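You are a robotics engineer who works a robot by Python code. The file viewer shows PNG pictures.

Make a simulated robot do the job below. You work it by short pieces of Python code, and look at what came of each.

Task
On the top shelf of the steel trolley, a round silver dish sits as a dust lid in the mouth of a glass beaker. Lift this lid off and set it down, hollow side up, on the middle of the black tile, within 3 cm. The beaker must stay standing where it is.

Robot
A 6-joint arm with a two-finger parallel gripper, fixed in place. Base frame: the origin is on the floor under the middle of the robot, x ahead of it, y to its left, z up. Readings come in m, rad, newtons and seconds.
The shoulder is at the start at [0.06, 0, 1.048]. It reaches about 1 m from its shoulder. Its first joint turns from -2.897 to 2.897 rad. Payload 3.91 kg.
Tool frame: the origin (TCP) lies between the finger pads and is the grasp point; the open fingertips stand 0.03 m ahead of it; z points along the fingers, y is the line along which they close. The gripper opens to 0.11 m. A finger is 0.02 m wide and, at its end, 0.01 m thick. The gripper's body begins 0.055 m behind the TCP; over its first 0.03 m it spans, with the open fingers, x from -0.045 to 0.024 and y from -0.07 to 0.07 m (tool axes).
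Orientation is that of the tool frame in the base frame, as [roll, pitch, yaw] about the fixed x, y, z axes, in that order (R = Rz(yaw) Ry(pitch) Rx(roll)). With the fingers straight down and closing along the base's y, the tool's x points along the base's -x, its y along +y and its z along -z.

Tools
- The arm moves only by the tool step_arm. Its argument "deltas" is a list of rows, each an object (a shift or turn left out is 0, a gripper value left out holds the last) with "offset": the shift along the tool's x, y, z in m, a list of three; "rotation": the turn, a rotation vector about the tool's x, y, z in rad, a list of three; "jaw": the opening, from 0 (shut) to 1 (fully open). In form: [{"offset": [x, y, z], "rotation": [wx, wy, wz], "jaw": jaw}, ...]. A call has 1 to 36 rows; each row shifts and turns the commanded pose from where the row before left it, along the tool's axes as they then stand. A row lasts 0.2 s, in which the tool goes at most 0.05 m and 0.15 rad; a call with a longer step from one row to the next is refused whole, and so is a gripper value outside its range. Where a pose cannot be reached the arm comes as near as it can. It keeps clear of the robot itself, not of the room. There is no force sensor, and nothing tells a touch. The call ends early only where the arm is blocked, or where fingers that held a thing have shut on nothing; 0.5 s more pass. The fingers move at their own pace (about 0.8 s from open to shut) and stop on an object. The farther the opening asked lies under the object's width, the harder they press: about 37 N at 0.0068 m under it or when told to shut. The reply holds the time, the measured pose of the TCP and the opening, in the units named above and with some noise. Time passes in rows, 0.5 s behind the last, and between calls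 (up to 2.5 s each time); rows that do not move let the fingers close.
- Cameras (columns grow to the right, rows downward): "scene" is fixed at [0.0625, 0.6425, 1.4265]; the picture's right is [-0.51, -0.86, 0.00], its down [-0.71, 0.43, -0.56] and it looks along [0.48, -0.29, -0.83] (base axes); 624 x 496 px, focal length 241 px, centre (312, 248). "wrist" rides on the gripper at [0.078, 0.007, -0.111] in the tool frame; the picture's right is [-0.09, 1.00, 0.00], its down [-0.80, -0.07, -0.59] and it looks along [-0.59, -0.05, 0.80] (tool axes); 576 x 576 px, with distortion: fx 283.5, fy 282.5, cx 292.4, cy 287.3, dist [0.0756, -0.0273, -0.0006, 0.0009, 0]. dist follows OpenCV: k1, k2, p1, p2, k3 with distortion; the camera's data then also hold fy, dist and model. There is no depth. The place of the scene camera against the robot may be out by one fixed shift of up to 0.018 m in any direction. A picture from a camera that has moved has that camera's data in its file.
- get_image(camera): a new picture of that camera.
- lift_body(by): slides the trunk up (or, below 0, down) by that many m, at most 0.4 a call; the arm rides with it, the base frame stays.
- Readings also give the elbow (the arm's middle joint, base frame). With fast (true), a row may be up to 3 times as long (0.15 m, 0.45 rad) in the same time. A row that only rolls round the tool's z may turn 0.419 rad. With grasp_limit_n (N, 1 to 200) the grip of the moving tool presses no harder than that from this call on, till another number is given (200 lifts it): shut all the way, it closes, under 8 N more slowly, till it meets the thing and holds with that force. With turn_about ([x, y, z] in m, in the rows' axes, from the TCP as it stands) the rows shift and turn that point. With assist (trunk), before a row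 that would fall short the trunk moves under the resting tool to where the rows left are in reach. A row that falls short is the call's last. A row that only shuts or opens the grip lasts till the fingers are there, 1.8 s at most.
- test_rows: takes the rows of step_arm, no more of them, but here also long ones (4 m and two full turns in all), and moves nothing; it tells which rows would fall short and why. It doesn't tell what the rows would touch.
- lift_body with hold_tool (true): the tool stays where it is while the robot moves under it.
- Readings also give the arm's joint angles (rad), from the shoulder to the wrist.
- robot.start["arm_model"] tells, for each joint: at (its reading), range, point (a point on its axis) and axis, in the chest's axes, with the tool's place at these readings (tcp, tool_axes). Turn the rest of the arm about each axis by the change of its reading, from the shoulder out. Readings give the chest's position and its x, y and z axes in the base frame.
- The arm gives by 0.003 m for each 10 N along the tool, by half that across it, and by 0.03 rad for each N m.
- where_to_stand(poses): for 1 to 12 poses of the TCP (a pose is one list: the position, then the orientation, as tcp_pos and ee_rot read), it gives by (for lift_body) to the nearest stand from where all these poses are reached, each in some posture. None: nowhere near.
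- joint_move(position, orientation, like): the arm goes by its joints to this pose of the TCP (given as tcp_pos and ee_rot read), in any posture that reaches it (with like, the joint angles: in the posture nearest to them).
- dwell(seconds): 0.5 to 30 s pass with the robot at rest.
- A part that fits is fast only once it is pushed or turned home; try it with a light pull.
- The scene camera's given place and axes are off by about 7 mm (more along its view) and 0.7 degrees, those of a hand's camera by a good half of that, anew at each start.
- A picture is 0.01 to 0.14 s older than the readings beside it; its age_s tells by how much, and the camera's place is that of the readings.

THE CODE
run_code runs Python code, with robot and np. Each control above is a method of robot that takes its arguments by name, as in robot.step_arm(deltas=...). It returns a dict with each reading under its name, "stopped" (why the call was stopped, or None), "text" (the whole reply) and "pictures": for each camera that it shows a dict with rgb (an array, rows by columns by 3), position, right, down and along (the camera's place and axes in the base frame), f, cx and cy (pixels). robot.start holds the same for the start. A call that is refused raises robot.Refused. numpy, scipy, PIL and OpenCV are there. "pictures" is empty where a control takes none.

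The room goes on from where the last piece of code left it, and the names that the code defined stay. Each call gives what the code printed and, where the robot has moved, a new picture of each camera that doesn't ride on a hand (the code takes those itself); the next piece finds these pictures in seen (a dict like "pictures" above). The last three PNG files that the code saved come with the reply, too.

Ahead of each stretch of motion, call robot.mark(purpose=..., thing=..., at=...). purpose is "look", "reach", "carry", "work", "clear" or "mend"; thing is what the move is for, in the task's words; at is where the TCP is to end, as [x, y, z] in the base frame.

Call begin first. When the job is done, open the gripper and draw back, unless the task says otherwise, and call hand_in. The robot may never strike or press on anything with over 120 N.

Request:
begin()

```text
The code runs in /workdir/runs/start0.
time_s: 0.0
tcp_pos: [0.2355, 0.2708, 1.0815]
ee_rot: [-3.14, 0.0, 3.141]
grip_width: 0.1098
joint angles: [-1.197, 0.133, 0.0, 1.859, 0.0, 1.148, 1.197]
elbow: [0.0636, 0.0033, 1.4795]
trunk travel left (down, up): [-0.463, 0.077]
chest position: [0.0001, 0.0, 1.0475]
chest axes: [[1.0, 0.0004, 0.0002], [-0.0004, 1.0, -0.0007], [-0.0002, 0.0007, 1.0]]
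at 0 s; pictures: scene
```

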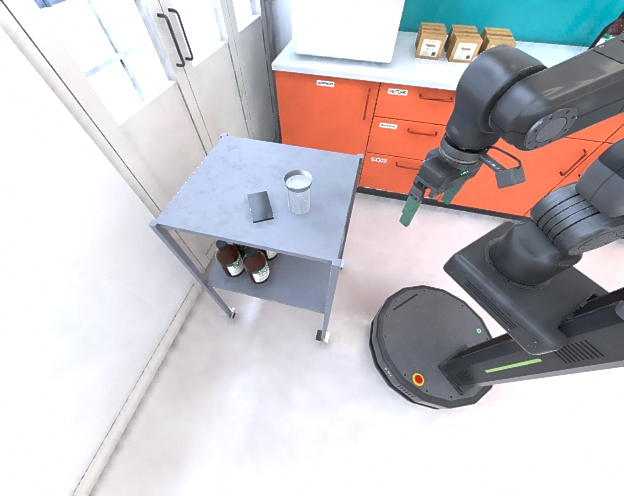

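```python
from PIL import Image
import cv2
print(robot.start.keys())
print(robot.start['arm_model'])
s=robot.get_image(camera='scene'); w=robot.get_image(camera='wrist')
print(s.keys())
S0=s['pictures']['scene']; W0=w['pictures']['wrist']
for P in (S0,W0): print({k:v for k,v in P.items() if k!='rgb'})
Image.fromarray(S0['rgb']).crop((220,140,350,250)).resize((1040,880),Image.BICUBIC).save('a.png')
Image.fromarray(W0['rgb']).save('b.png')
```

```text
dict_keys(['stopped', 'text', 'time_s', 'tcp_pos', 'ee_rot', 'grip_width', 'joint angles', 'elbow', 'trunk travel left (down, up)', 'chest position', 'chest axes', 'pictures', 'arm_model'])
{'at': [-1.1973, 0.13334, 0.0, 1.85947, 0.0, 1.14878, 1.19695], 'range': [[-2.86234, 2.86234], [-1.46608, 2.05949], [0.0, 0.0], [0.03491, 2.6529], [-2.86234, 2.86234], [-2.00713, 2.00713], [-3.00197, 3.00197]], 'point': [[0.0601, -0.0006, -0.1799], [0.0602, -0.0007, 0.0001], [0.0664, 0.0152, 0.128], [0.063, 0.0061, 0.4329], [0.0939, 0.0849, 0.3402], [0.236, 0.2692, 0.24], [0.236, 0.2692, 0.17]], 'axis': [[-0.0002, 0.0007, -1.0], [-0.931, 0.3649, 0.0004], [0.0, 0.0, 0.0], [-0.931, 0.3649, 0.0004], [0.3328, 0.8496, -0.4091], [-0.931, 0.3649, 0.0004], [-0.0001, 0.0007, -1.0]], 'slides': [False, False, False, False, False, False, False], 'tcp': [0.2359, 0.2693, 0.035], 'tool_axes': [[-1.0, -0.0003, 0.0001], [-0.0003, 1.0, 0.0007], [-0.0001, 0.0007, -1.0]]}
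dict_keys(['stopped', 'text', 'taken', 'pictures'])
{'position': array([0.0625, 0.6425, 1.4265]), 'right': array([-0.5146, -0.8574,  0.    ]), 'down': array([-0.7117,  0.4271, -0.5577]), 'along': array([ 0.4782, -0.287 , -0.83  ]), 'f': 240.6, 'cx': 312.0, 'cy': 248.0, 'age_s': 0.045}
{'position': array([0.1563, 0.2783, 1.1945]), 'right': array([ 0.0884,  0.9961, -0.    ]), 'down': array([ 0.8009, -0.071 ,  0.5945]), 'along': array([ 0.5922, -0.0526, -0.8041]), 'f': 283.5, 'cx': 292.4, 'cy': 287.3, 'fy': 282.5, 'dist': array([ 0.0756, -0.0273, -0.0006,  0.0009,  0.    ]), 'model': 'radial', 'age_s': 0.048}
at 0 s; pictures: a.png, b.png
```

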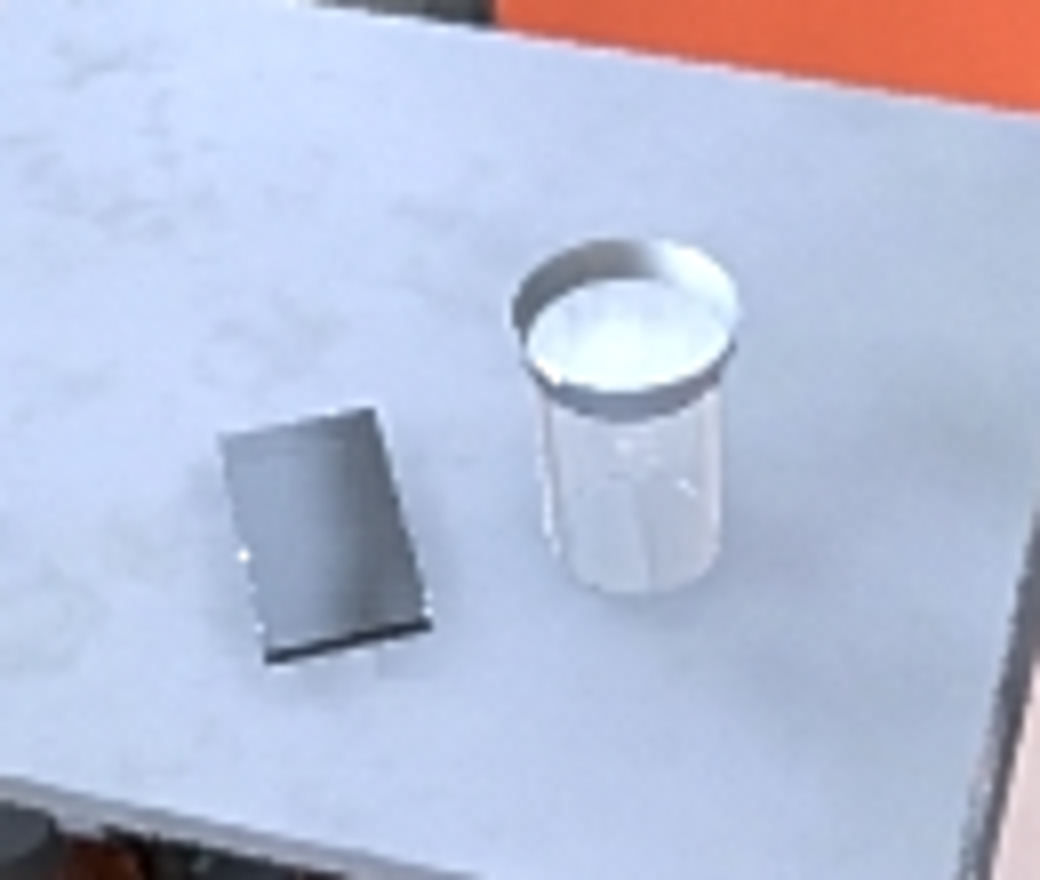

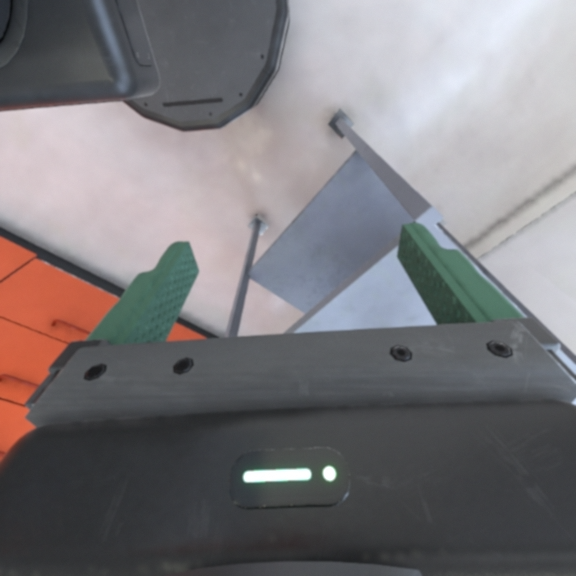

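```python
from scipy.spatial.transform import Rotation as Rot
def ray(P,u,v):
    if 'dist' in P:
        K=np.array([[P['f'],0,P['cx']],[0,P['fy'],P['cy']],[0,0,1]])
        x,y=cv2.undistortPoints(np.array([[[u,v]]],float),K,np.array(P['dist']))[0,0]
    else:
        x,y=(u-P['cx'])/P['f'],(v-P['cy'])/P['f']
    d=P['along']+x*P['right']+y*P['down']
    return np.array(P['position']),d/np.linalg.norm(d)
def proj(P,X):
    X=np.atleast_2d(X)-P['position']
    c=np.stack([X@P['right'],X@P['down'],X@P['along']],1)
    if 'dist' in P:
        K=np.array([[P['f'],0,P['cx']],[0,P['fy'],P['cy']],[0,0,1]])
        return cv2.projectPoints(c,np.zeros(3),np.zeros(3),K,np.array(P['dist']))[0][:,0]
    return np.stack([c[:,0]/c[:,2]*P['f']+P['cx'],c[:,1]/c[:,2]*P['f']+P['cy']],1)
def onz(P,u,v,z):
    o,d=ray(P,u,v); return o+d*(z-o[2])/d[2]
def tri(obs):
    A=np.zeros((3,3));b=np.zeros(3);rs=[ray(*o) for o in obs]
    for o,d in rs:
        M=np.eye(3)-np.outer(d,d);A+=M;b+=M@o
    X=np.linalg.solve(A,b)
    return X,[np.linalg.norm(np.cross(X-o,d)) for o,d in rs]
def crop(P,box,k,name):
    im=Image.fromarray(P['rgb']).crop(box); im=im.resize((im.width*k,im.height*k),Image.BICUBIC); im.save(name); return im
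print(tri([(S0,337,263),(W0,432,215)]))
print(tri([(S0,322,336),(W0,341,122)]))
crop(S0,(130,110,390,360),4,'a.png')
crop(W0,(220,90,500,350),4,'b.png')
```

```text
(array([0.29939561, 0.42359258, 0.88411303]), [np.float64(0.001526408693110181), np.float64(0.001526408693110166)])
(array([0.30705321, 0.42767385, 0.0997865 ]), [np.float64(0.0076005738411924866), np.float64(0.0076005738411926375)])
at 0 s; pictures: a.png, b.png
```

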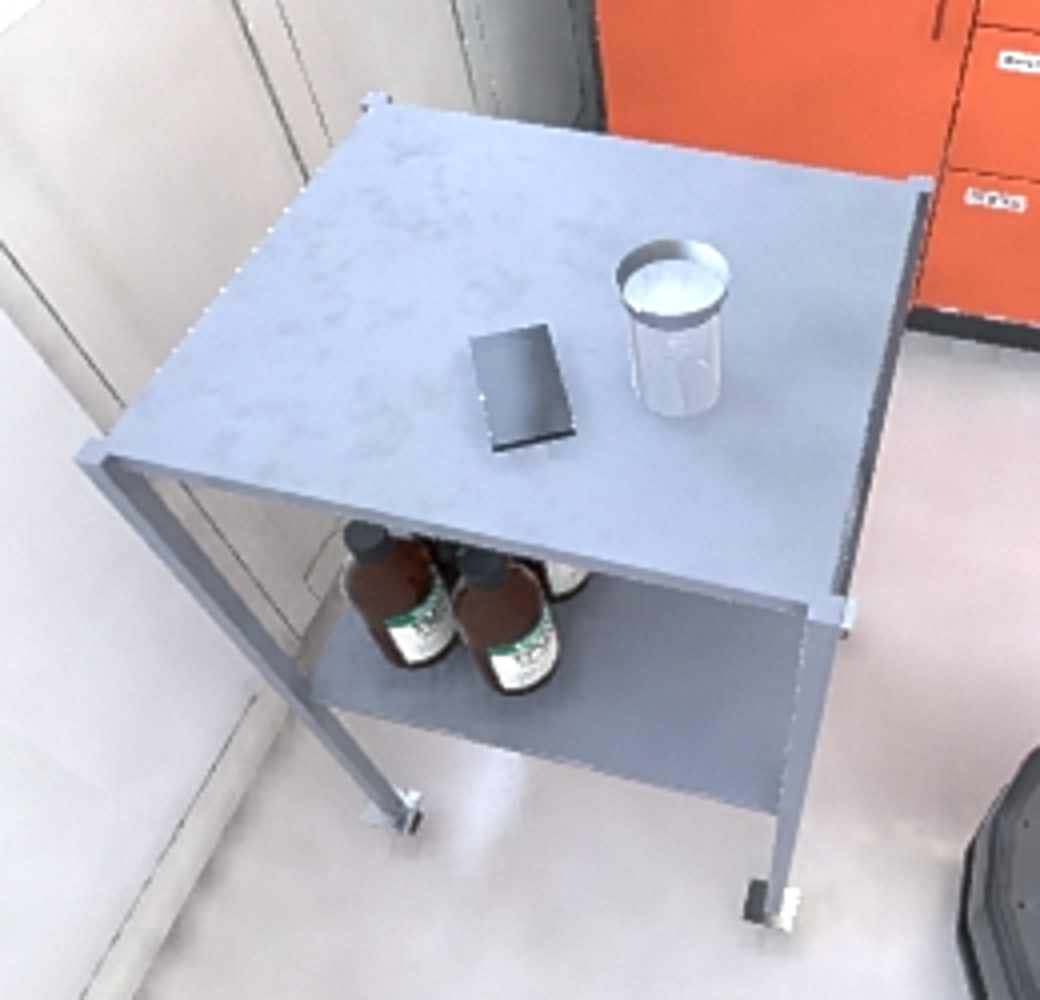

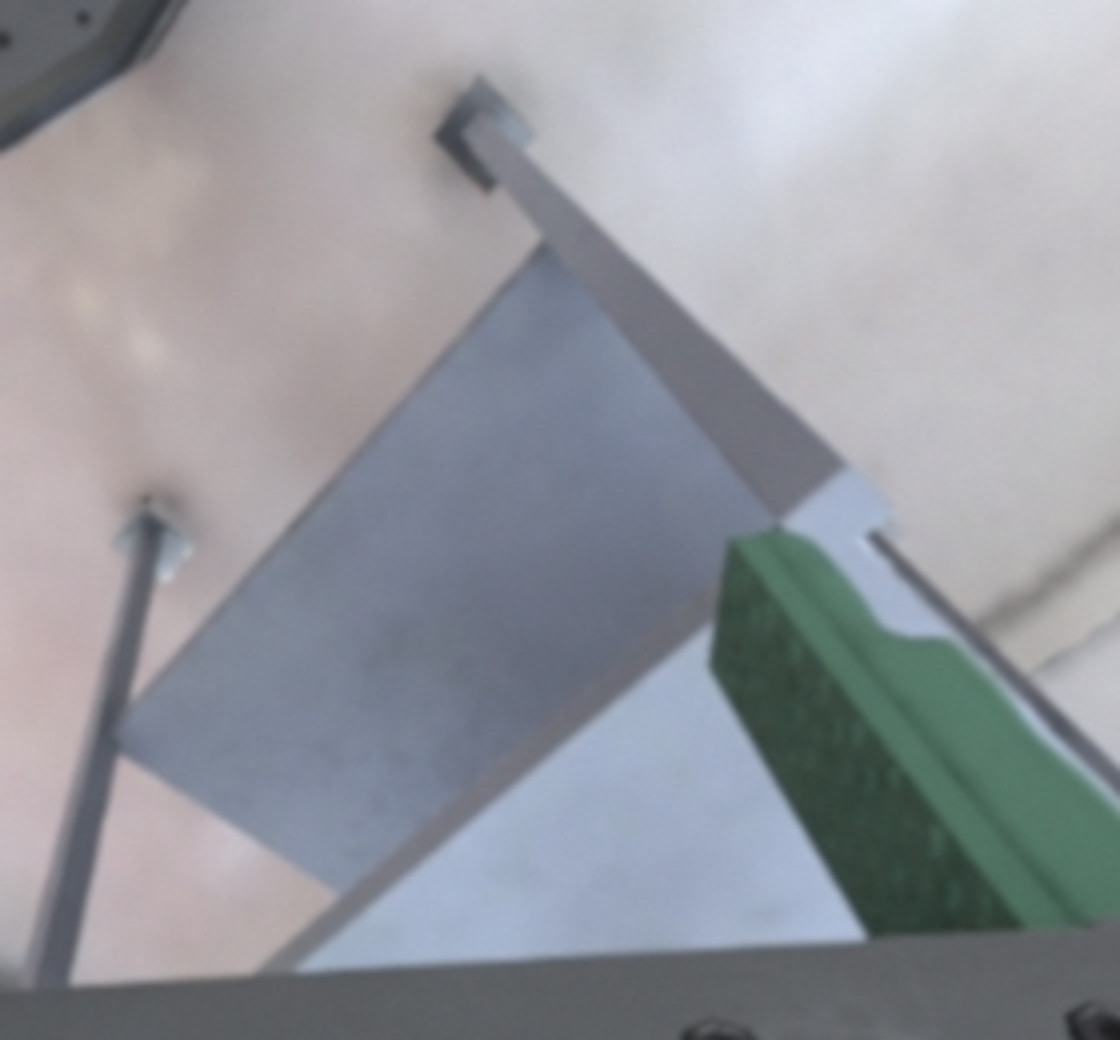

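```python
print(tri([(S0,130+826/4-.5,110+609/4-.5),(W0,220+838/4-.5,90+515/4-.5)]))
def c8(u,v): return 220+u/8-.5,140+v/8-.5
for zs in (0.86,0.88):
    T=np.array([onz(S0,*c8(*p),zs+0.008) for p in [(218,438),(373,406),(432,618),(265,652)]])
    print(zs,T.round(3),T.mean(0),np.linalg.norm(T-np.roll(T,1,0),axis=1))
    print('base',onz(S0,*c8(638,528),zs),onz(S0,*c8(640,595),zs),onz(S0,*c8(555,530),zs),onz(S0,*c8(722,530),zs))
for z in (0.96,0.98,1.0,1.02):
    R=np.array([onz(S0,*c8(*p),z) for p in [(511,318),(740,310),(625,238),(630,392)]])
    print(z,R.mean(0),np.linalg.norm(R[0]-R[1]),np.linalg.norm(R[2]-R[3]))
```

```text
(array([0.30482367, 0.42255327, 0.88107282]), [np.float64(0.001895295359358913), np.float64(0.0018952953593590078)])
0.86 [[0.677 0.524 0.868]
 [0.662 0.461 0.868]
 [0.544 0.491 0.868]
 [0.561 0.553 0.868]] [0.61109213 0.50722097 0.868     ] [0.11995602 0.064574   0.12177716 0.06391954]
base [0.55132187 0.39699325 0.86      ] [0.51959127 0.41388414 0.86      ] [0.5675343 0.4261415 0.86     ] [0.53298414 0.3685758  0.86      ]
0.88 [[0.655 0.528 0.888]
 [0.64  0.468 0.888]
 [0.527 0.497 0.888]
 [0.543 0.556 0.888]] [0.59144693 0.51206534 0.888     ] [0.11566037 0.06226159 0.11741629 0.06163057]
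base [0.53406425 0.40566074 0.88      ] [0.50345389 0.42195531 0.88      ] [0.54970432 0.43377993 0.88      ] [0.51637393 0.37824656 0.88      ]
0.96 [0.55995502 0.39186316 0.96      ] 0.0828689651836569 0.08341351597619492
0.98 [0.5386279  0.40260858 0.98      ] 0.07931616924866623 0.07983737381215651
1.0 [0.51730078 0.41335399 1.        ] 0.07576337331367558 0.07626123164811824
1.02 [0.49597367 0.42409941 1.02      ] 0.07221057737868494 0.07268508948407978
at 0 s; pictures: none, as the robot has not moved
```

```python
last=robot.start
def Rm(r): return Rot.from_euler('xyz',r['ee_rot'])
def Rdown(yaw): return Rot.from_euler('z',yaw)*Rot.from_matrix(np.diag([-1.,1,-1]))
def mkrows(p0,R0,pts,Rs,jaws=None):
    rows=[];p=np.array(p0);R=R0
    for i,(q,Q) in enumerate(zip(pts,Rs)):
        row={'offset':R.inv().apply(q-p).tolist(),'rotation':(R.inv()*Q).as_rotvec().tolist()}
        if jaws is not None: row['jaw']=float(jaws[i])
        rows.append(row);p=q;R=Q
    return rows
def line(p1,R1,n,jaw=None):
    p0=np.array(last['tcp_pos']);R0=Rm(last);p1=np.array(p1)
    t=np.arange(1,n+1)/n;s=t*t*(3-2*t)
    rv=(R0.inv()*R1).as_rotvec()
    return mkrows(p0,R0,[p0+(p1-p0)*k for k in s],[R0*Rot.from_rotvec(rv*k) for k in s],None if jaw is None else [jaw]*n)
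def show(r): print({k:r[k] for k in ('stopped','time_s','tcp_pos','ee_rot','grip_width','joint angles','chest position')})
RG=Rdown(np.radians(-14))
print(robot.where_to_stand(poses=[list(p)+list(RG.as_euler('xyz')) for p in [(0.47,0.385,1.08),(0.535,0.405,1.0),(0.535,0.405,1.07),(0.591,0.512,0.92)]])['text'])
rows=line((0.475,0.39,1.075),RG,10)
print(robot.test_rows(deltas=rows)['text'])
```

```text
by: 0.0
every row is in reach
at 0 s; pictures: scene
```

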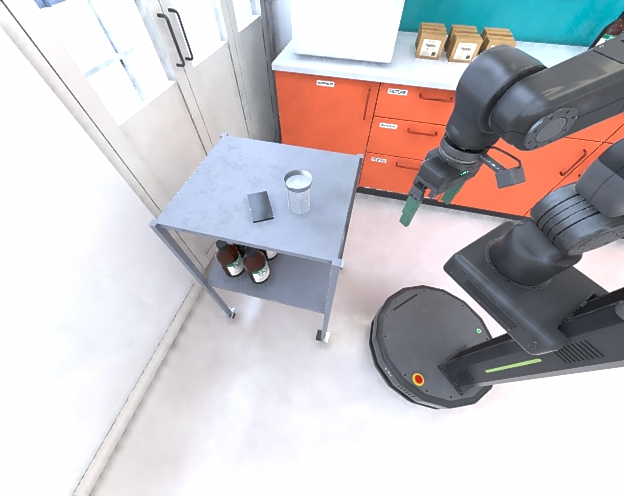

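```python
robot.mark(purpose='reach',thing='silver dish lid',at=[0.485,0.395,1.075])
last=robot.step_arm(deltas=line((0.485,0.395,1.075),RG,10));show(last)
W1=robot.get_image(camera='wrist')['pictures']['wrist']
Image.fromarray(W1['rgb']).resize((1152,1152),Image.BICUBIC).save('a.png')
```

```text
{'stopped': None, 'time_s': 3.0, 'tcp_pos': [0.4843, 0.3933, 1.0761], 'ee_rot': [3.14, -0.001, 2.901], 'grip_width': 0.1098, 'joint angles': [-0.859, 0.684, 0.0, 1.114, 0.003, 1.34, 1.096], 'chest position': [0.0018, 0.002, 1.0473]}
at 3 s; pictures: scene, a.png
```

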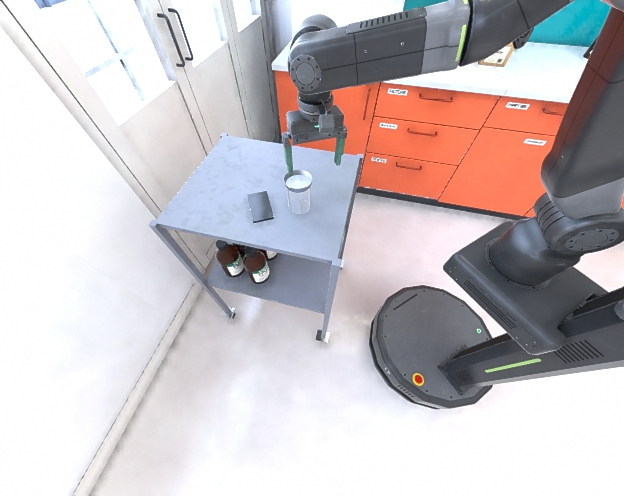

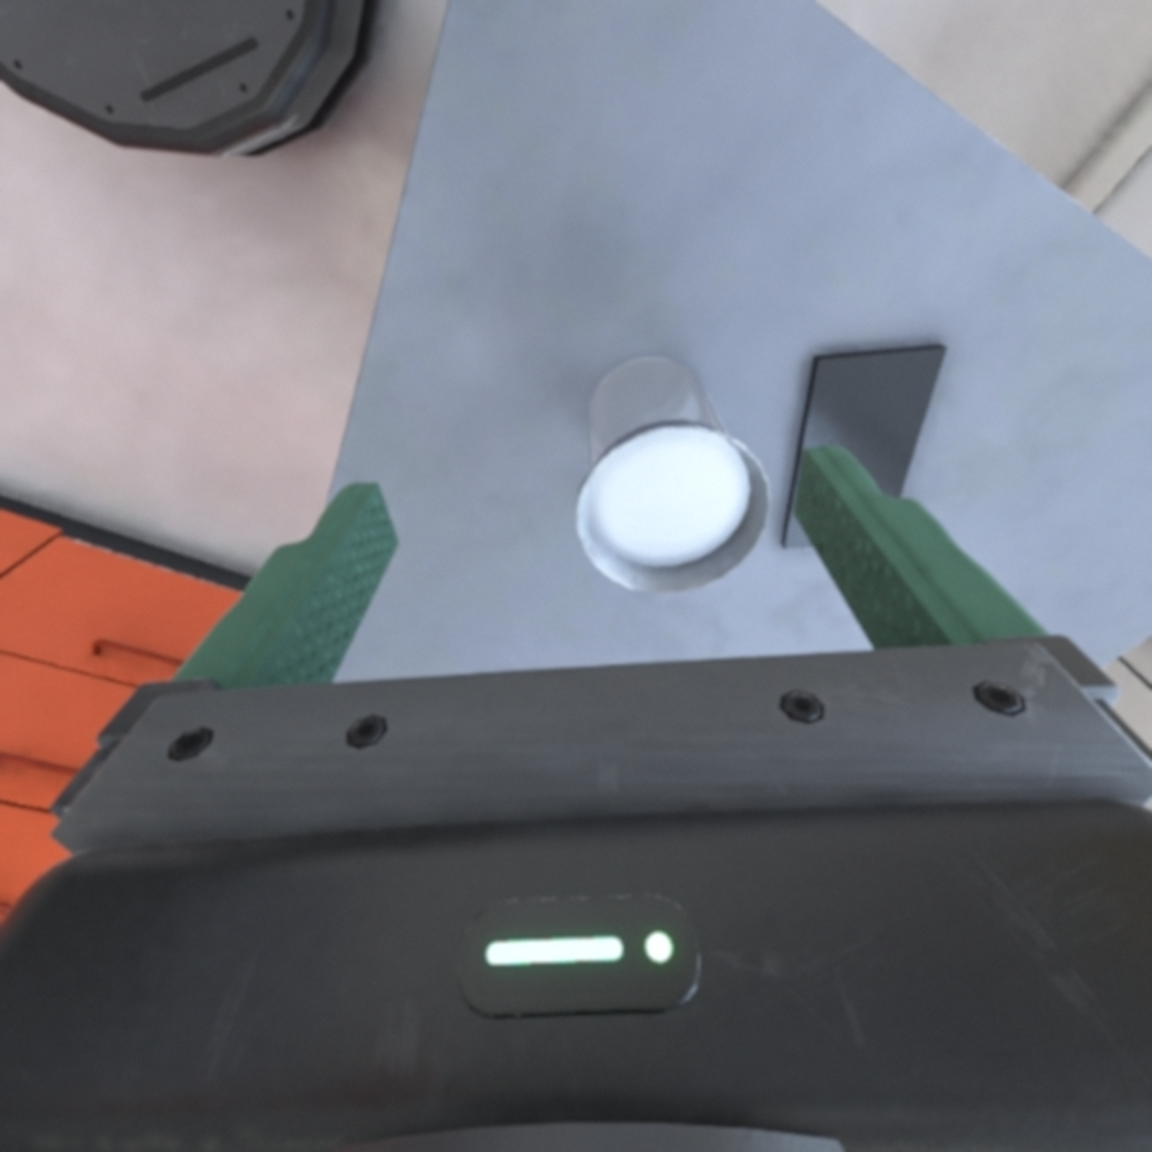

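```python
def avg(cam,n=6):
    Ps=[robot.get_image(camera=cam)['pictures'][cam] for _ in range(n)]
    P=dict(Ps[-1]);P['rgb']=np.mean([p['rgb'] for p in Ps],0).round().astype(np.uint8)
    for k in ('position','right','down','along'): P[k]=np.mean([p[k] for p in Ps],0)
    print(np.std([p['position'] for p in Ps],0),P['position'])
    return P
W1=avg('wrist');S1=avg('scene');L1=last
crop(W1,(275,165,405,305),8,'a.png')
crop(S1,(240,130,350,230),10,'b.png')
crop(W1,(375,160,495,290),8,'c.png')
```

```text
[0.00000000e+00 5.55111512e-17 2.22044605e-16] [0.4089 0.4162 1.1885]
[0. 0. 0.] [0.0625 0.6425 1.4265]
at 3 s; pictures: a.png, b.png, c.png
```

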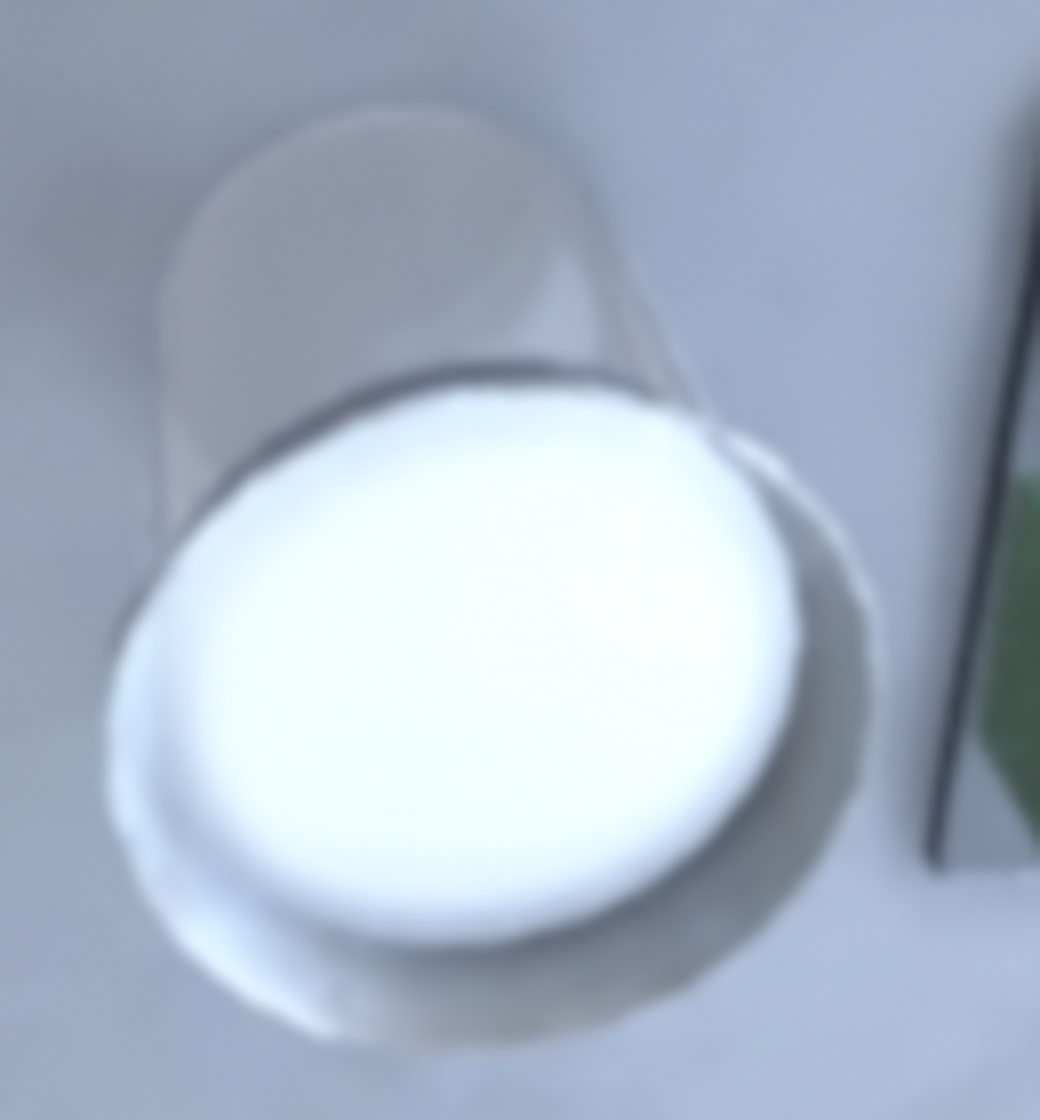

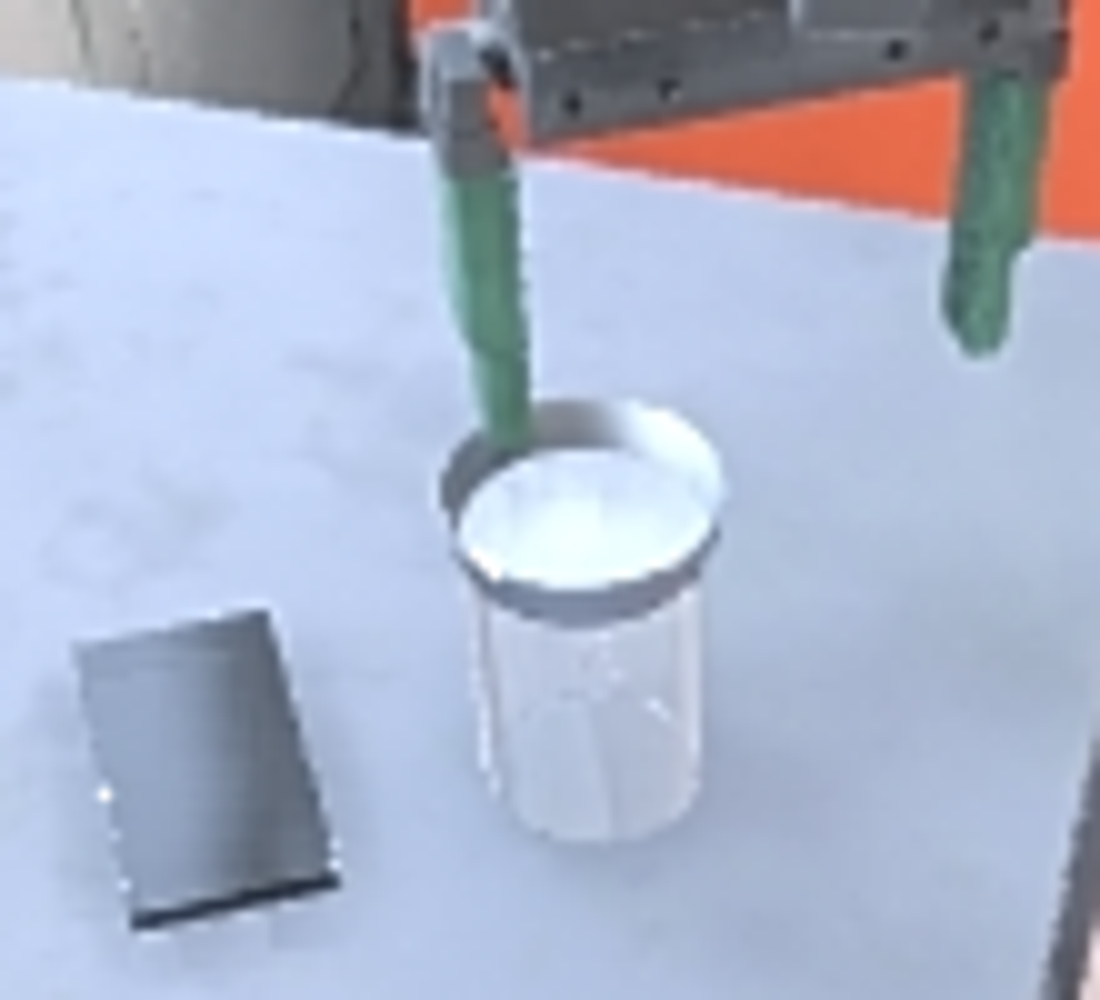

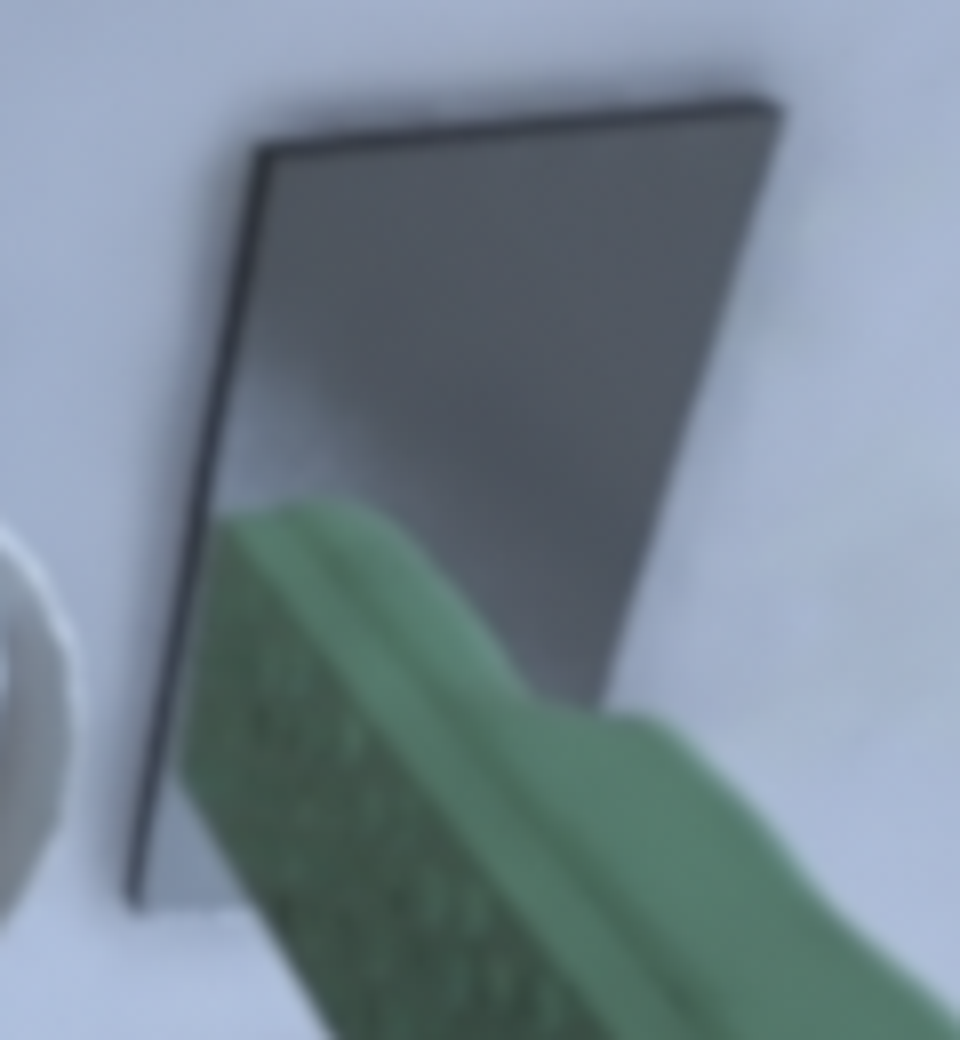

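```python
from scipy.optimize import least_squares
def cc(box,k,pts): return np.array([(box[0]+u/k-.5,box[1]+v/k-.5) for u,v in pts])
rimW1=cc((275,165),8,[(105,760),(120,660),(170,565),(250,475),(350,420),(480,385),(600,388),(740,428),(830,510),(878,620),(880,720),(850,820),(780,920),(690,990),(580,1040),(460,1054),(320,1040),(210,980),(135,880)])
floorW1=cc((275,165),8,[(802,630),(780,740),(720,830),(620,905),(500,945),(400,945),(300,905),(770,510),(500,360),(400,378),(300,425),(600,372)])
baseW1=cc((275,165),8,[(165,290),(210,205),(290,135),(400,103),(490,118),(560,170)])
rimS=cc((220,140),8,[(511,318),(530,275),(575,247),(625,238),(680,241),(722,268),(741,310),(722,355),(680,383),(620,393),(565,383),(525,352)])
floorS=cc((220,140),8,[(527,345),(550,305),(590,285),(640,279),(690,292),(620,420),(570,408),(680,408)])
baseS=cc((220,140),8,[(560,555),(590,585),(640,596),(690,583),(717,555)])
def circres(P,px,c,r):
    X=np.array([onz(P,u,v,c[2]) for u,v in px]); d=X[:,:2]-c[:2]; n=np.linalg.norm(d,axis=1)
    Y=X.copy();Y[:,:2]=c[:2]+d/n[:,None]*r
    return np.sign(n-r)*np.linalg.norm(proj(P,Y)-px,axis=1)
for nm,a,b,z in (('rim',rimW1,rimS,.98),('floor',floorW1,floorS,.97),('base',baseW1,baseS,.88)):
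    f=least_squares(lambda x:np.r_[circres(W1,a,x[:3],x[3]),circres(S0,b,x[:3],x[3])],[.535,.41,z,.035],x_scale=.001,diff_step=1e-4)
    print(nm,f.x.round(4),np.std(f.fun))
for z in (.97,.98,.99,1.0):
  for P,a in ((W1,rimW1),(S0,rimS)):
    f=least_squares(lambda x:circres(P,a,np.r_[x[:2],z],x[2]),[.535,.41,.035],x_scale=.001,diff_step=1e-4);print(z,f.x.round(4),np.std(f.fun).round(2))
tileW1=cc((375,160),8,[(275,163),(786,112),(147,912)])
tileS=cc((240,130),10,[(338,870),(130,915),(268,609),(74,645)])
for a,b in zip(tileW1,tileS): print(tri([(W1,*a),(S1,*b)]))
tp=np.array([[sx*.01,sy*.055,.03] for sy in(-1,1) for sx in (1,-1)])
X=np.array(L1['tcp_pos'])+Rm(L1).apply(tp)
print((proj(W1,X)+.5)*2,(proj(S1,X)+.5-[240,130])*10)
```

```text
rim [0.5303 0.4121 0.9923 0.0385] 0.881946977844069
floor [0.5315 0.4121 0.9752 0.0346] 0.7276948631510209
base [0.5281 0.4119 0.8842 0.0305] 0.5774159066051157
0.97 [0.5443 0.4118 0.0429] 0.42
0.97 [0.5498 0.3968 0.041 ] 0.18
0.98 [0.5381 0.412  0.0409] 0.42
0.98 [0.5391 0.4022 0.0401] 0.18
0.99 [0.5319 0.4122 0.039 ] 0.42
0.99 [0.5284 0.4076 0.0392] 0.18
1.0 [0.5257 0.4124 0.037 ] 0.42
1.0 [0.5178 0.4129 0.0383] 0.18
(array([0.5255677 , 0.4988034 , 0.89286005]), [np.float64(0.001798540681995292), np.float64(0.001798540681995545)])
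(array([0.54086177, 0.5574891 , 0.8925228 ]), [np.float64(0.0012793458067027553), np.float64(0.0012793458067028684)])
(array([0.63141879, 0.47069772, 0.89714923]), [np.float64(0.0012650956712521677), np.float64(0.0012650956712521237)])
[[391.44099635 484.32452411]
 [411.35579734 544.55642224]
 [796.23532899 451.26753962]
 [786.4458599  516.17215565]] [[936.34639414 373.33917256]
 [909.04458367 324.50285824]
 [502.94232372 460.0858043 ]
 [482.69324642 408.14221133]]
at 3 s; pictures: none, as the robot has not moved
```

```python
crop(S1,(275,120,355,185),14,'a.png')
crop(S0,(360,270,500,410),8,'b.png')
im=Image.new('RGB',(1000,1100))
im.paste(Image.fromarray(W0['rgb']).crop((110,20,310,140)).resize((1000,600),Image.BICUBIC),(0,0))
im.paste(Image.fromarray(W1['rgb']).crop((0,0,200,100)).resize((1000,500),Image.BICUBIC),(0,600))
im.save('c.png')
```

```text
at 3 s; pictures: a.png, b.png, c.png
```

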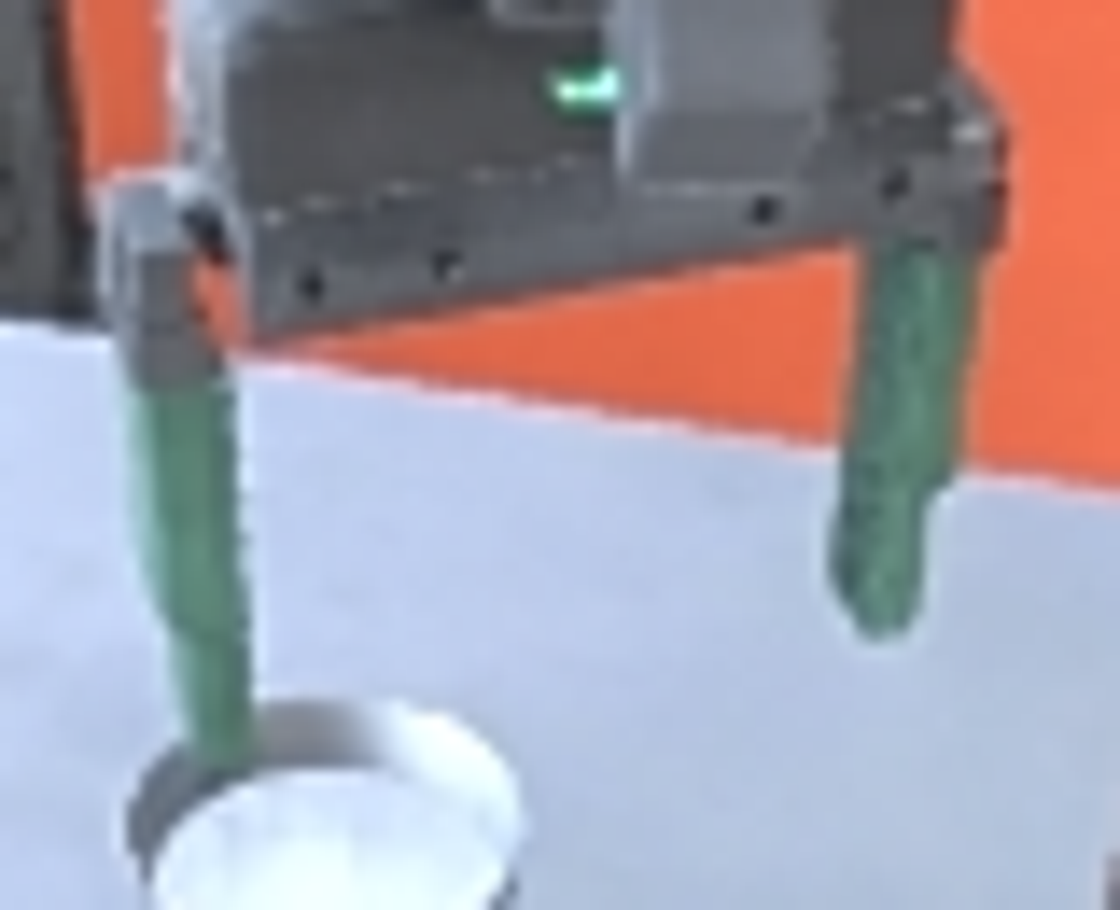

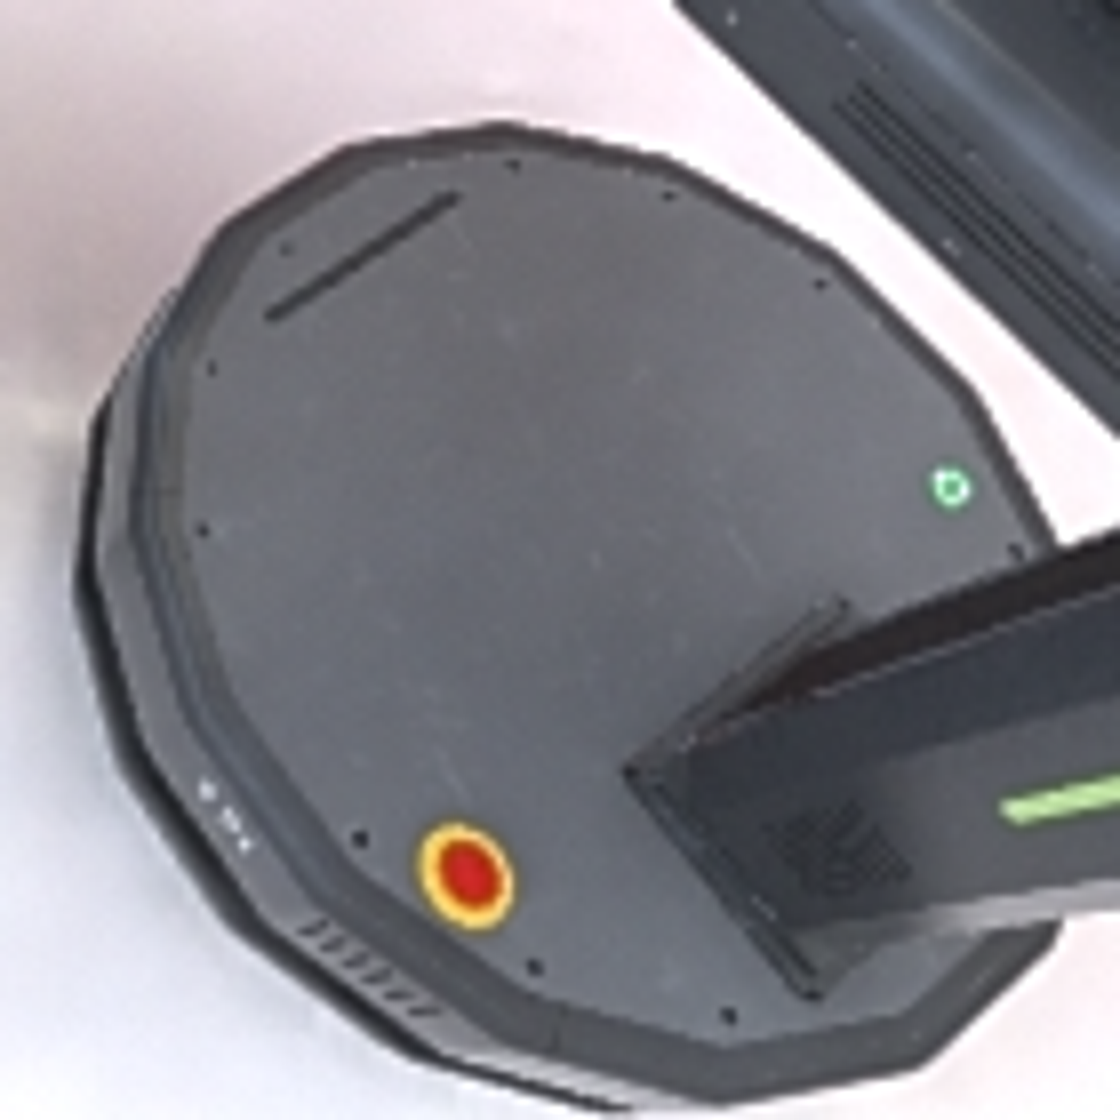

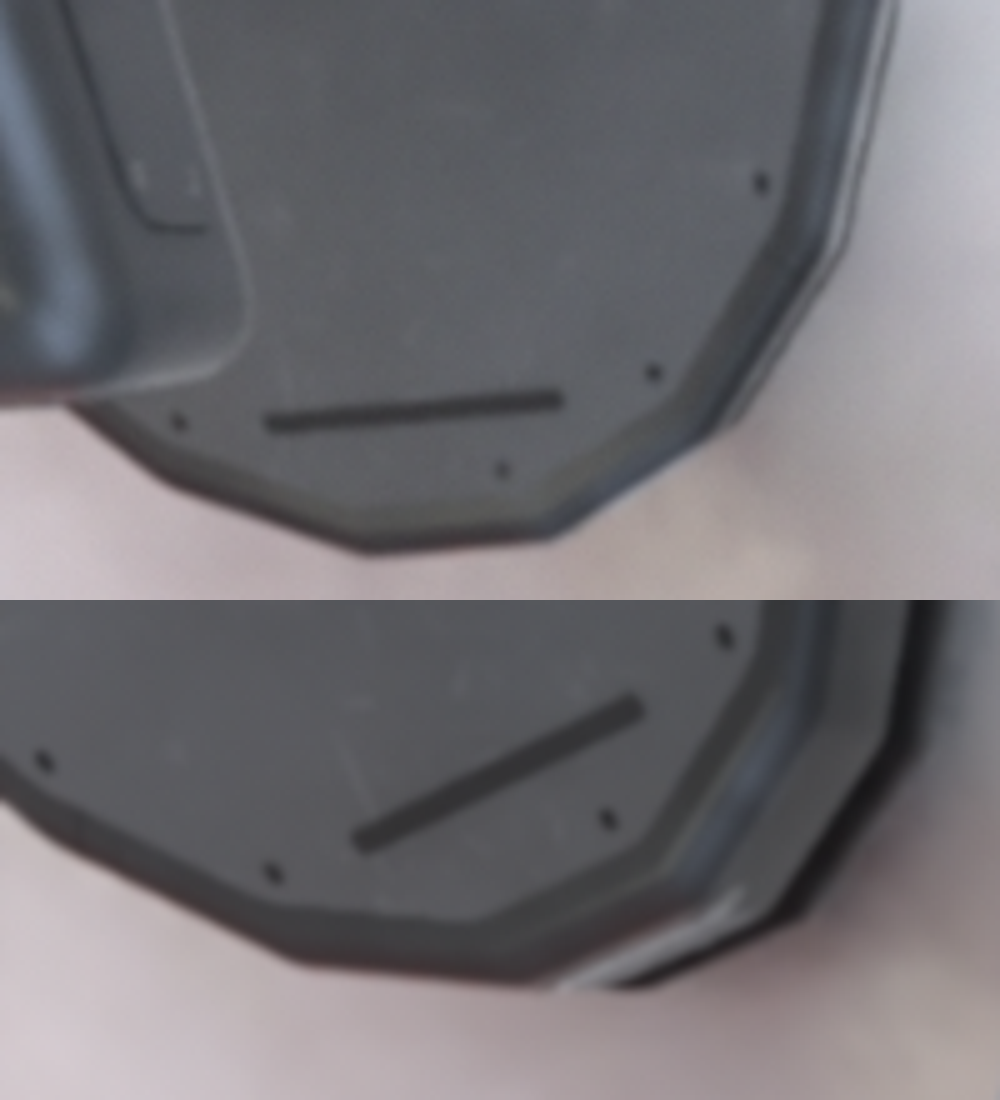

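```python
robot.mark(purpose='reach',thing='silver dish lid',at=[0.531,0.412,1.048])
last=robot.step_arm(deltas=line((0.531,0.412,1.048),RG,5));show(last)
W2=avg('wrist');S2=avg('scene');L2=last
Image.fromarray(W2['rgb']).resize((1152,1152),Image.BICUBIC).save('a.png')
crop(S2,(240,125,350,225),11,'b.png')
crop(W2,(220,110,390,290),6,'c.png')
```

```text
{'stopped': None, 'time_s': 4.5, 'tcp_pos': [0.5322, 0.4126, 1.047], 'ee_rot': [3.14, -0.002, 2.894], 'grip_width': 0.1098, 'joint angles': [-0.82, 0.819, 0.0, 0.965, 0.003, 1.358, 1.066], 'chest position': [0.0021, 0.0022, 1.0473]}
[0. 0. 0.] [0.4571 0.4371 1.1592]
[0. 0. 0.] [0.0625 0.6425 1.4265]
at 5 s; pictures: scene, a.png, b.png, c.png
```

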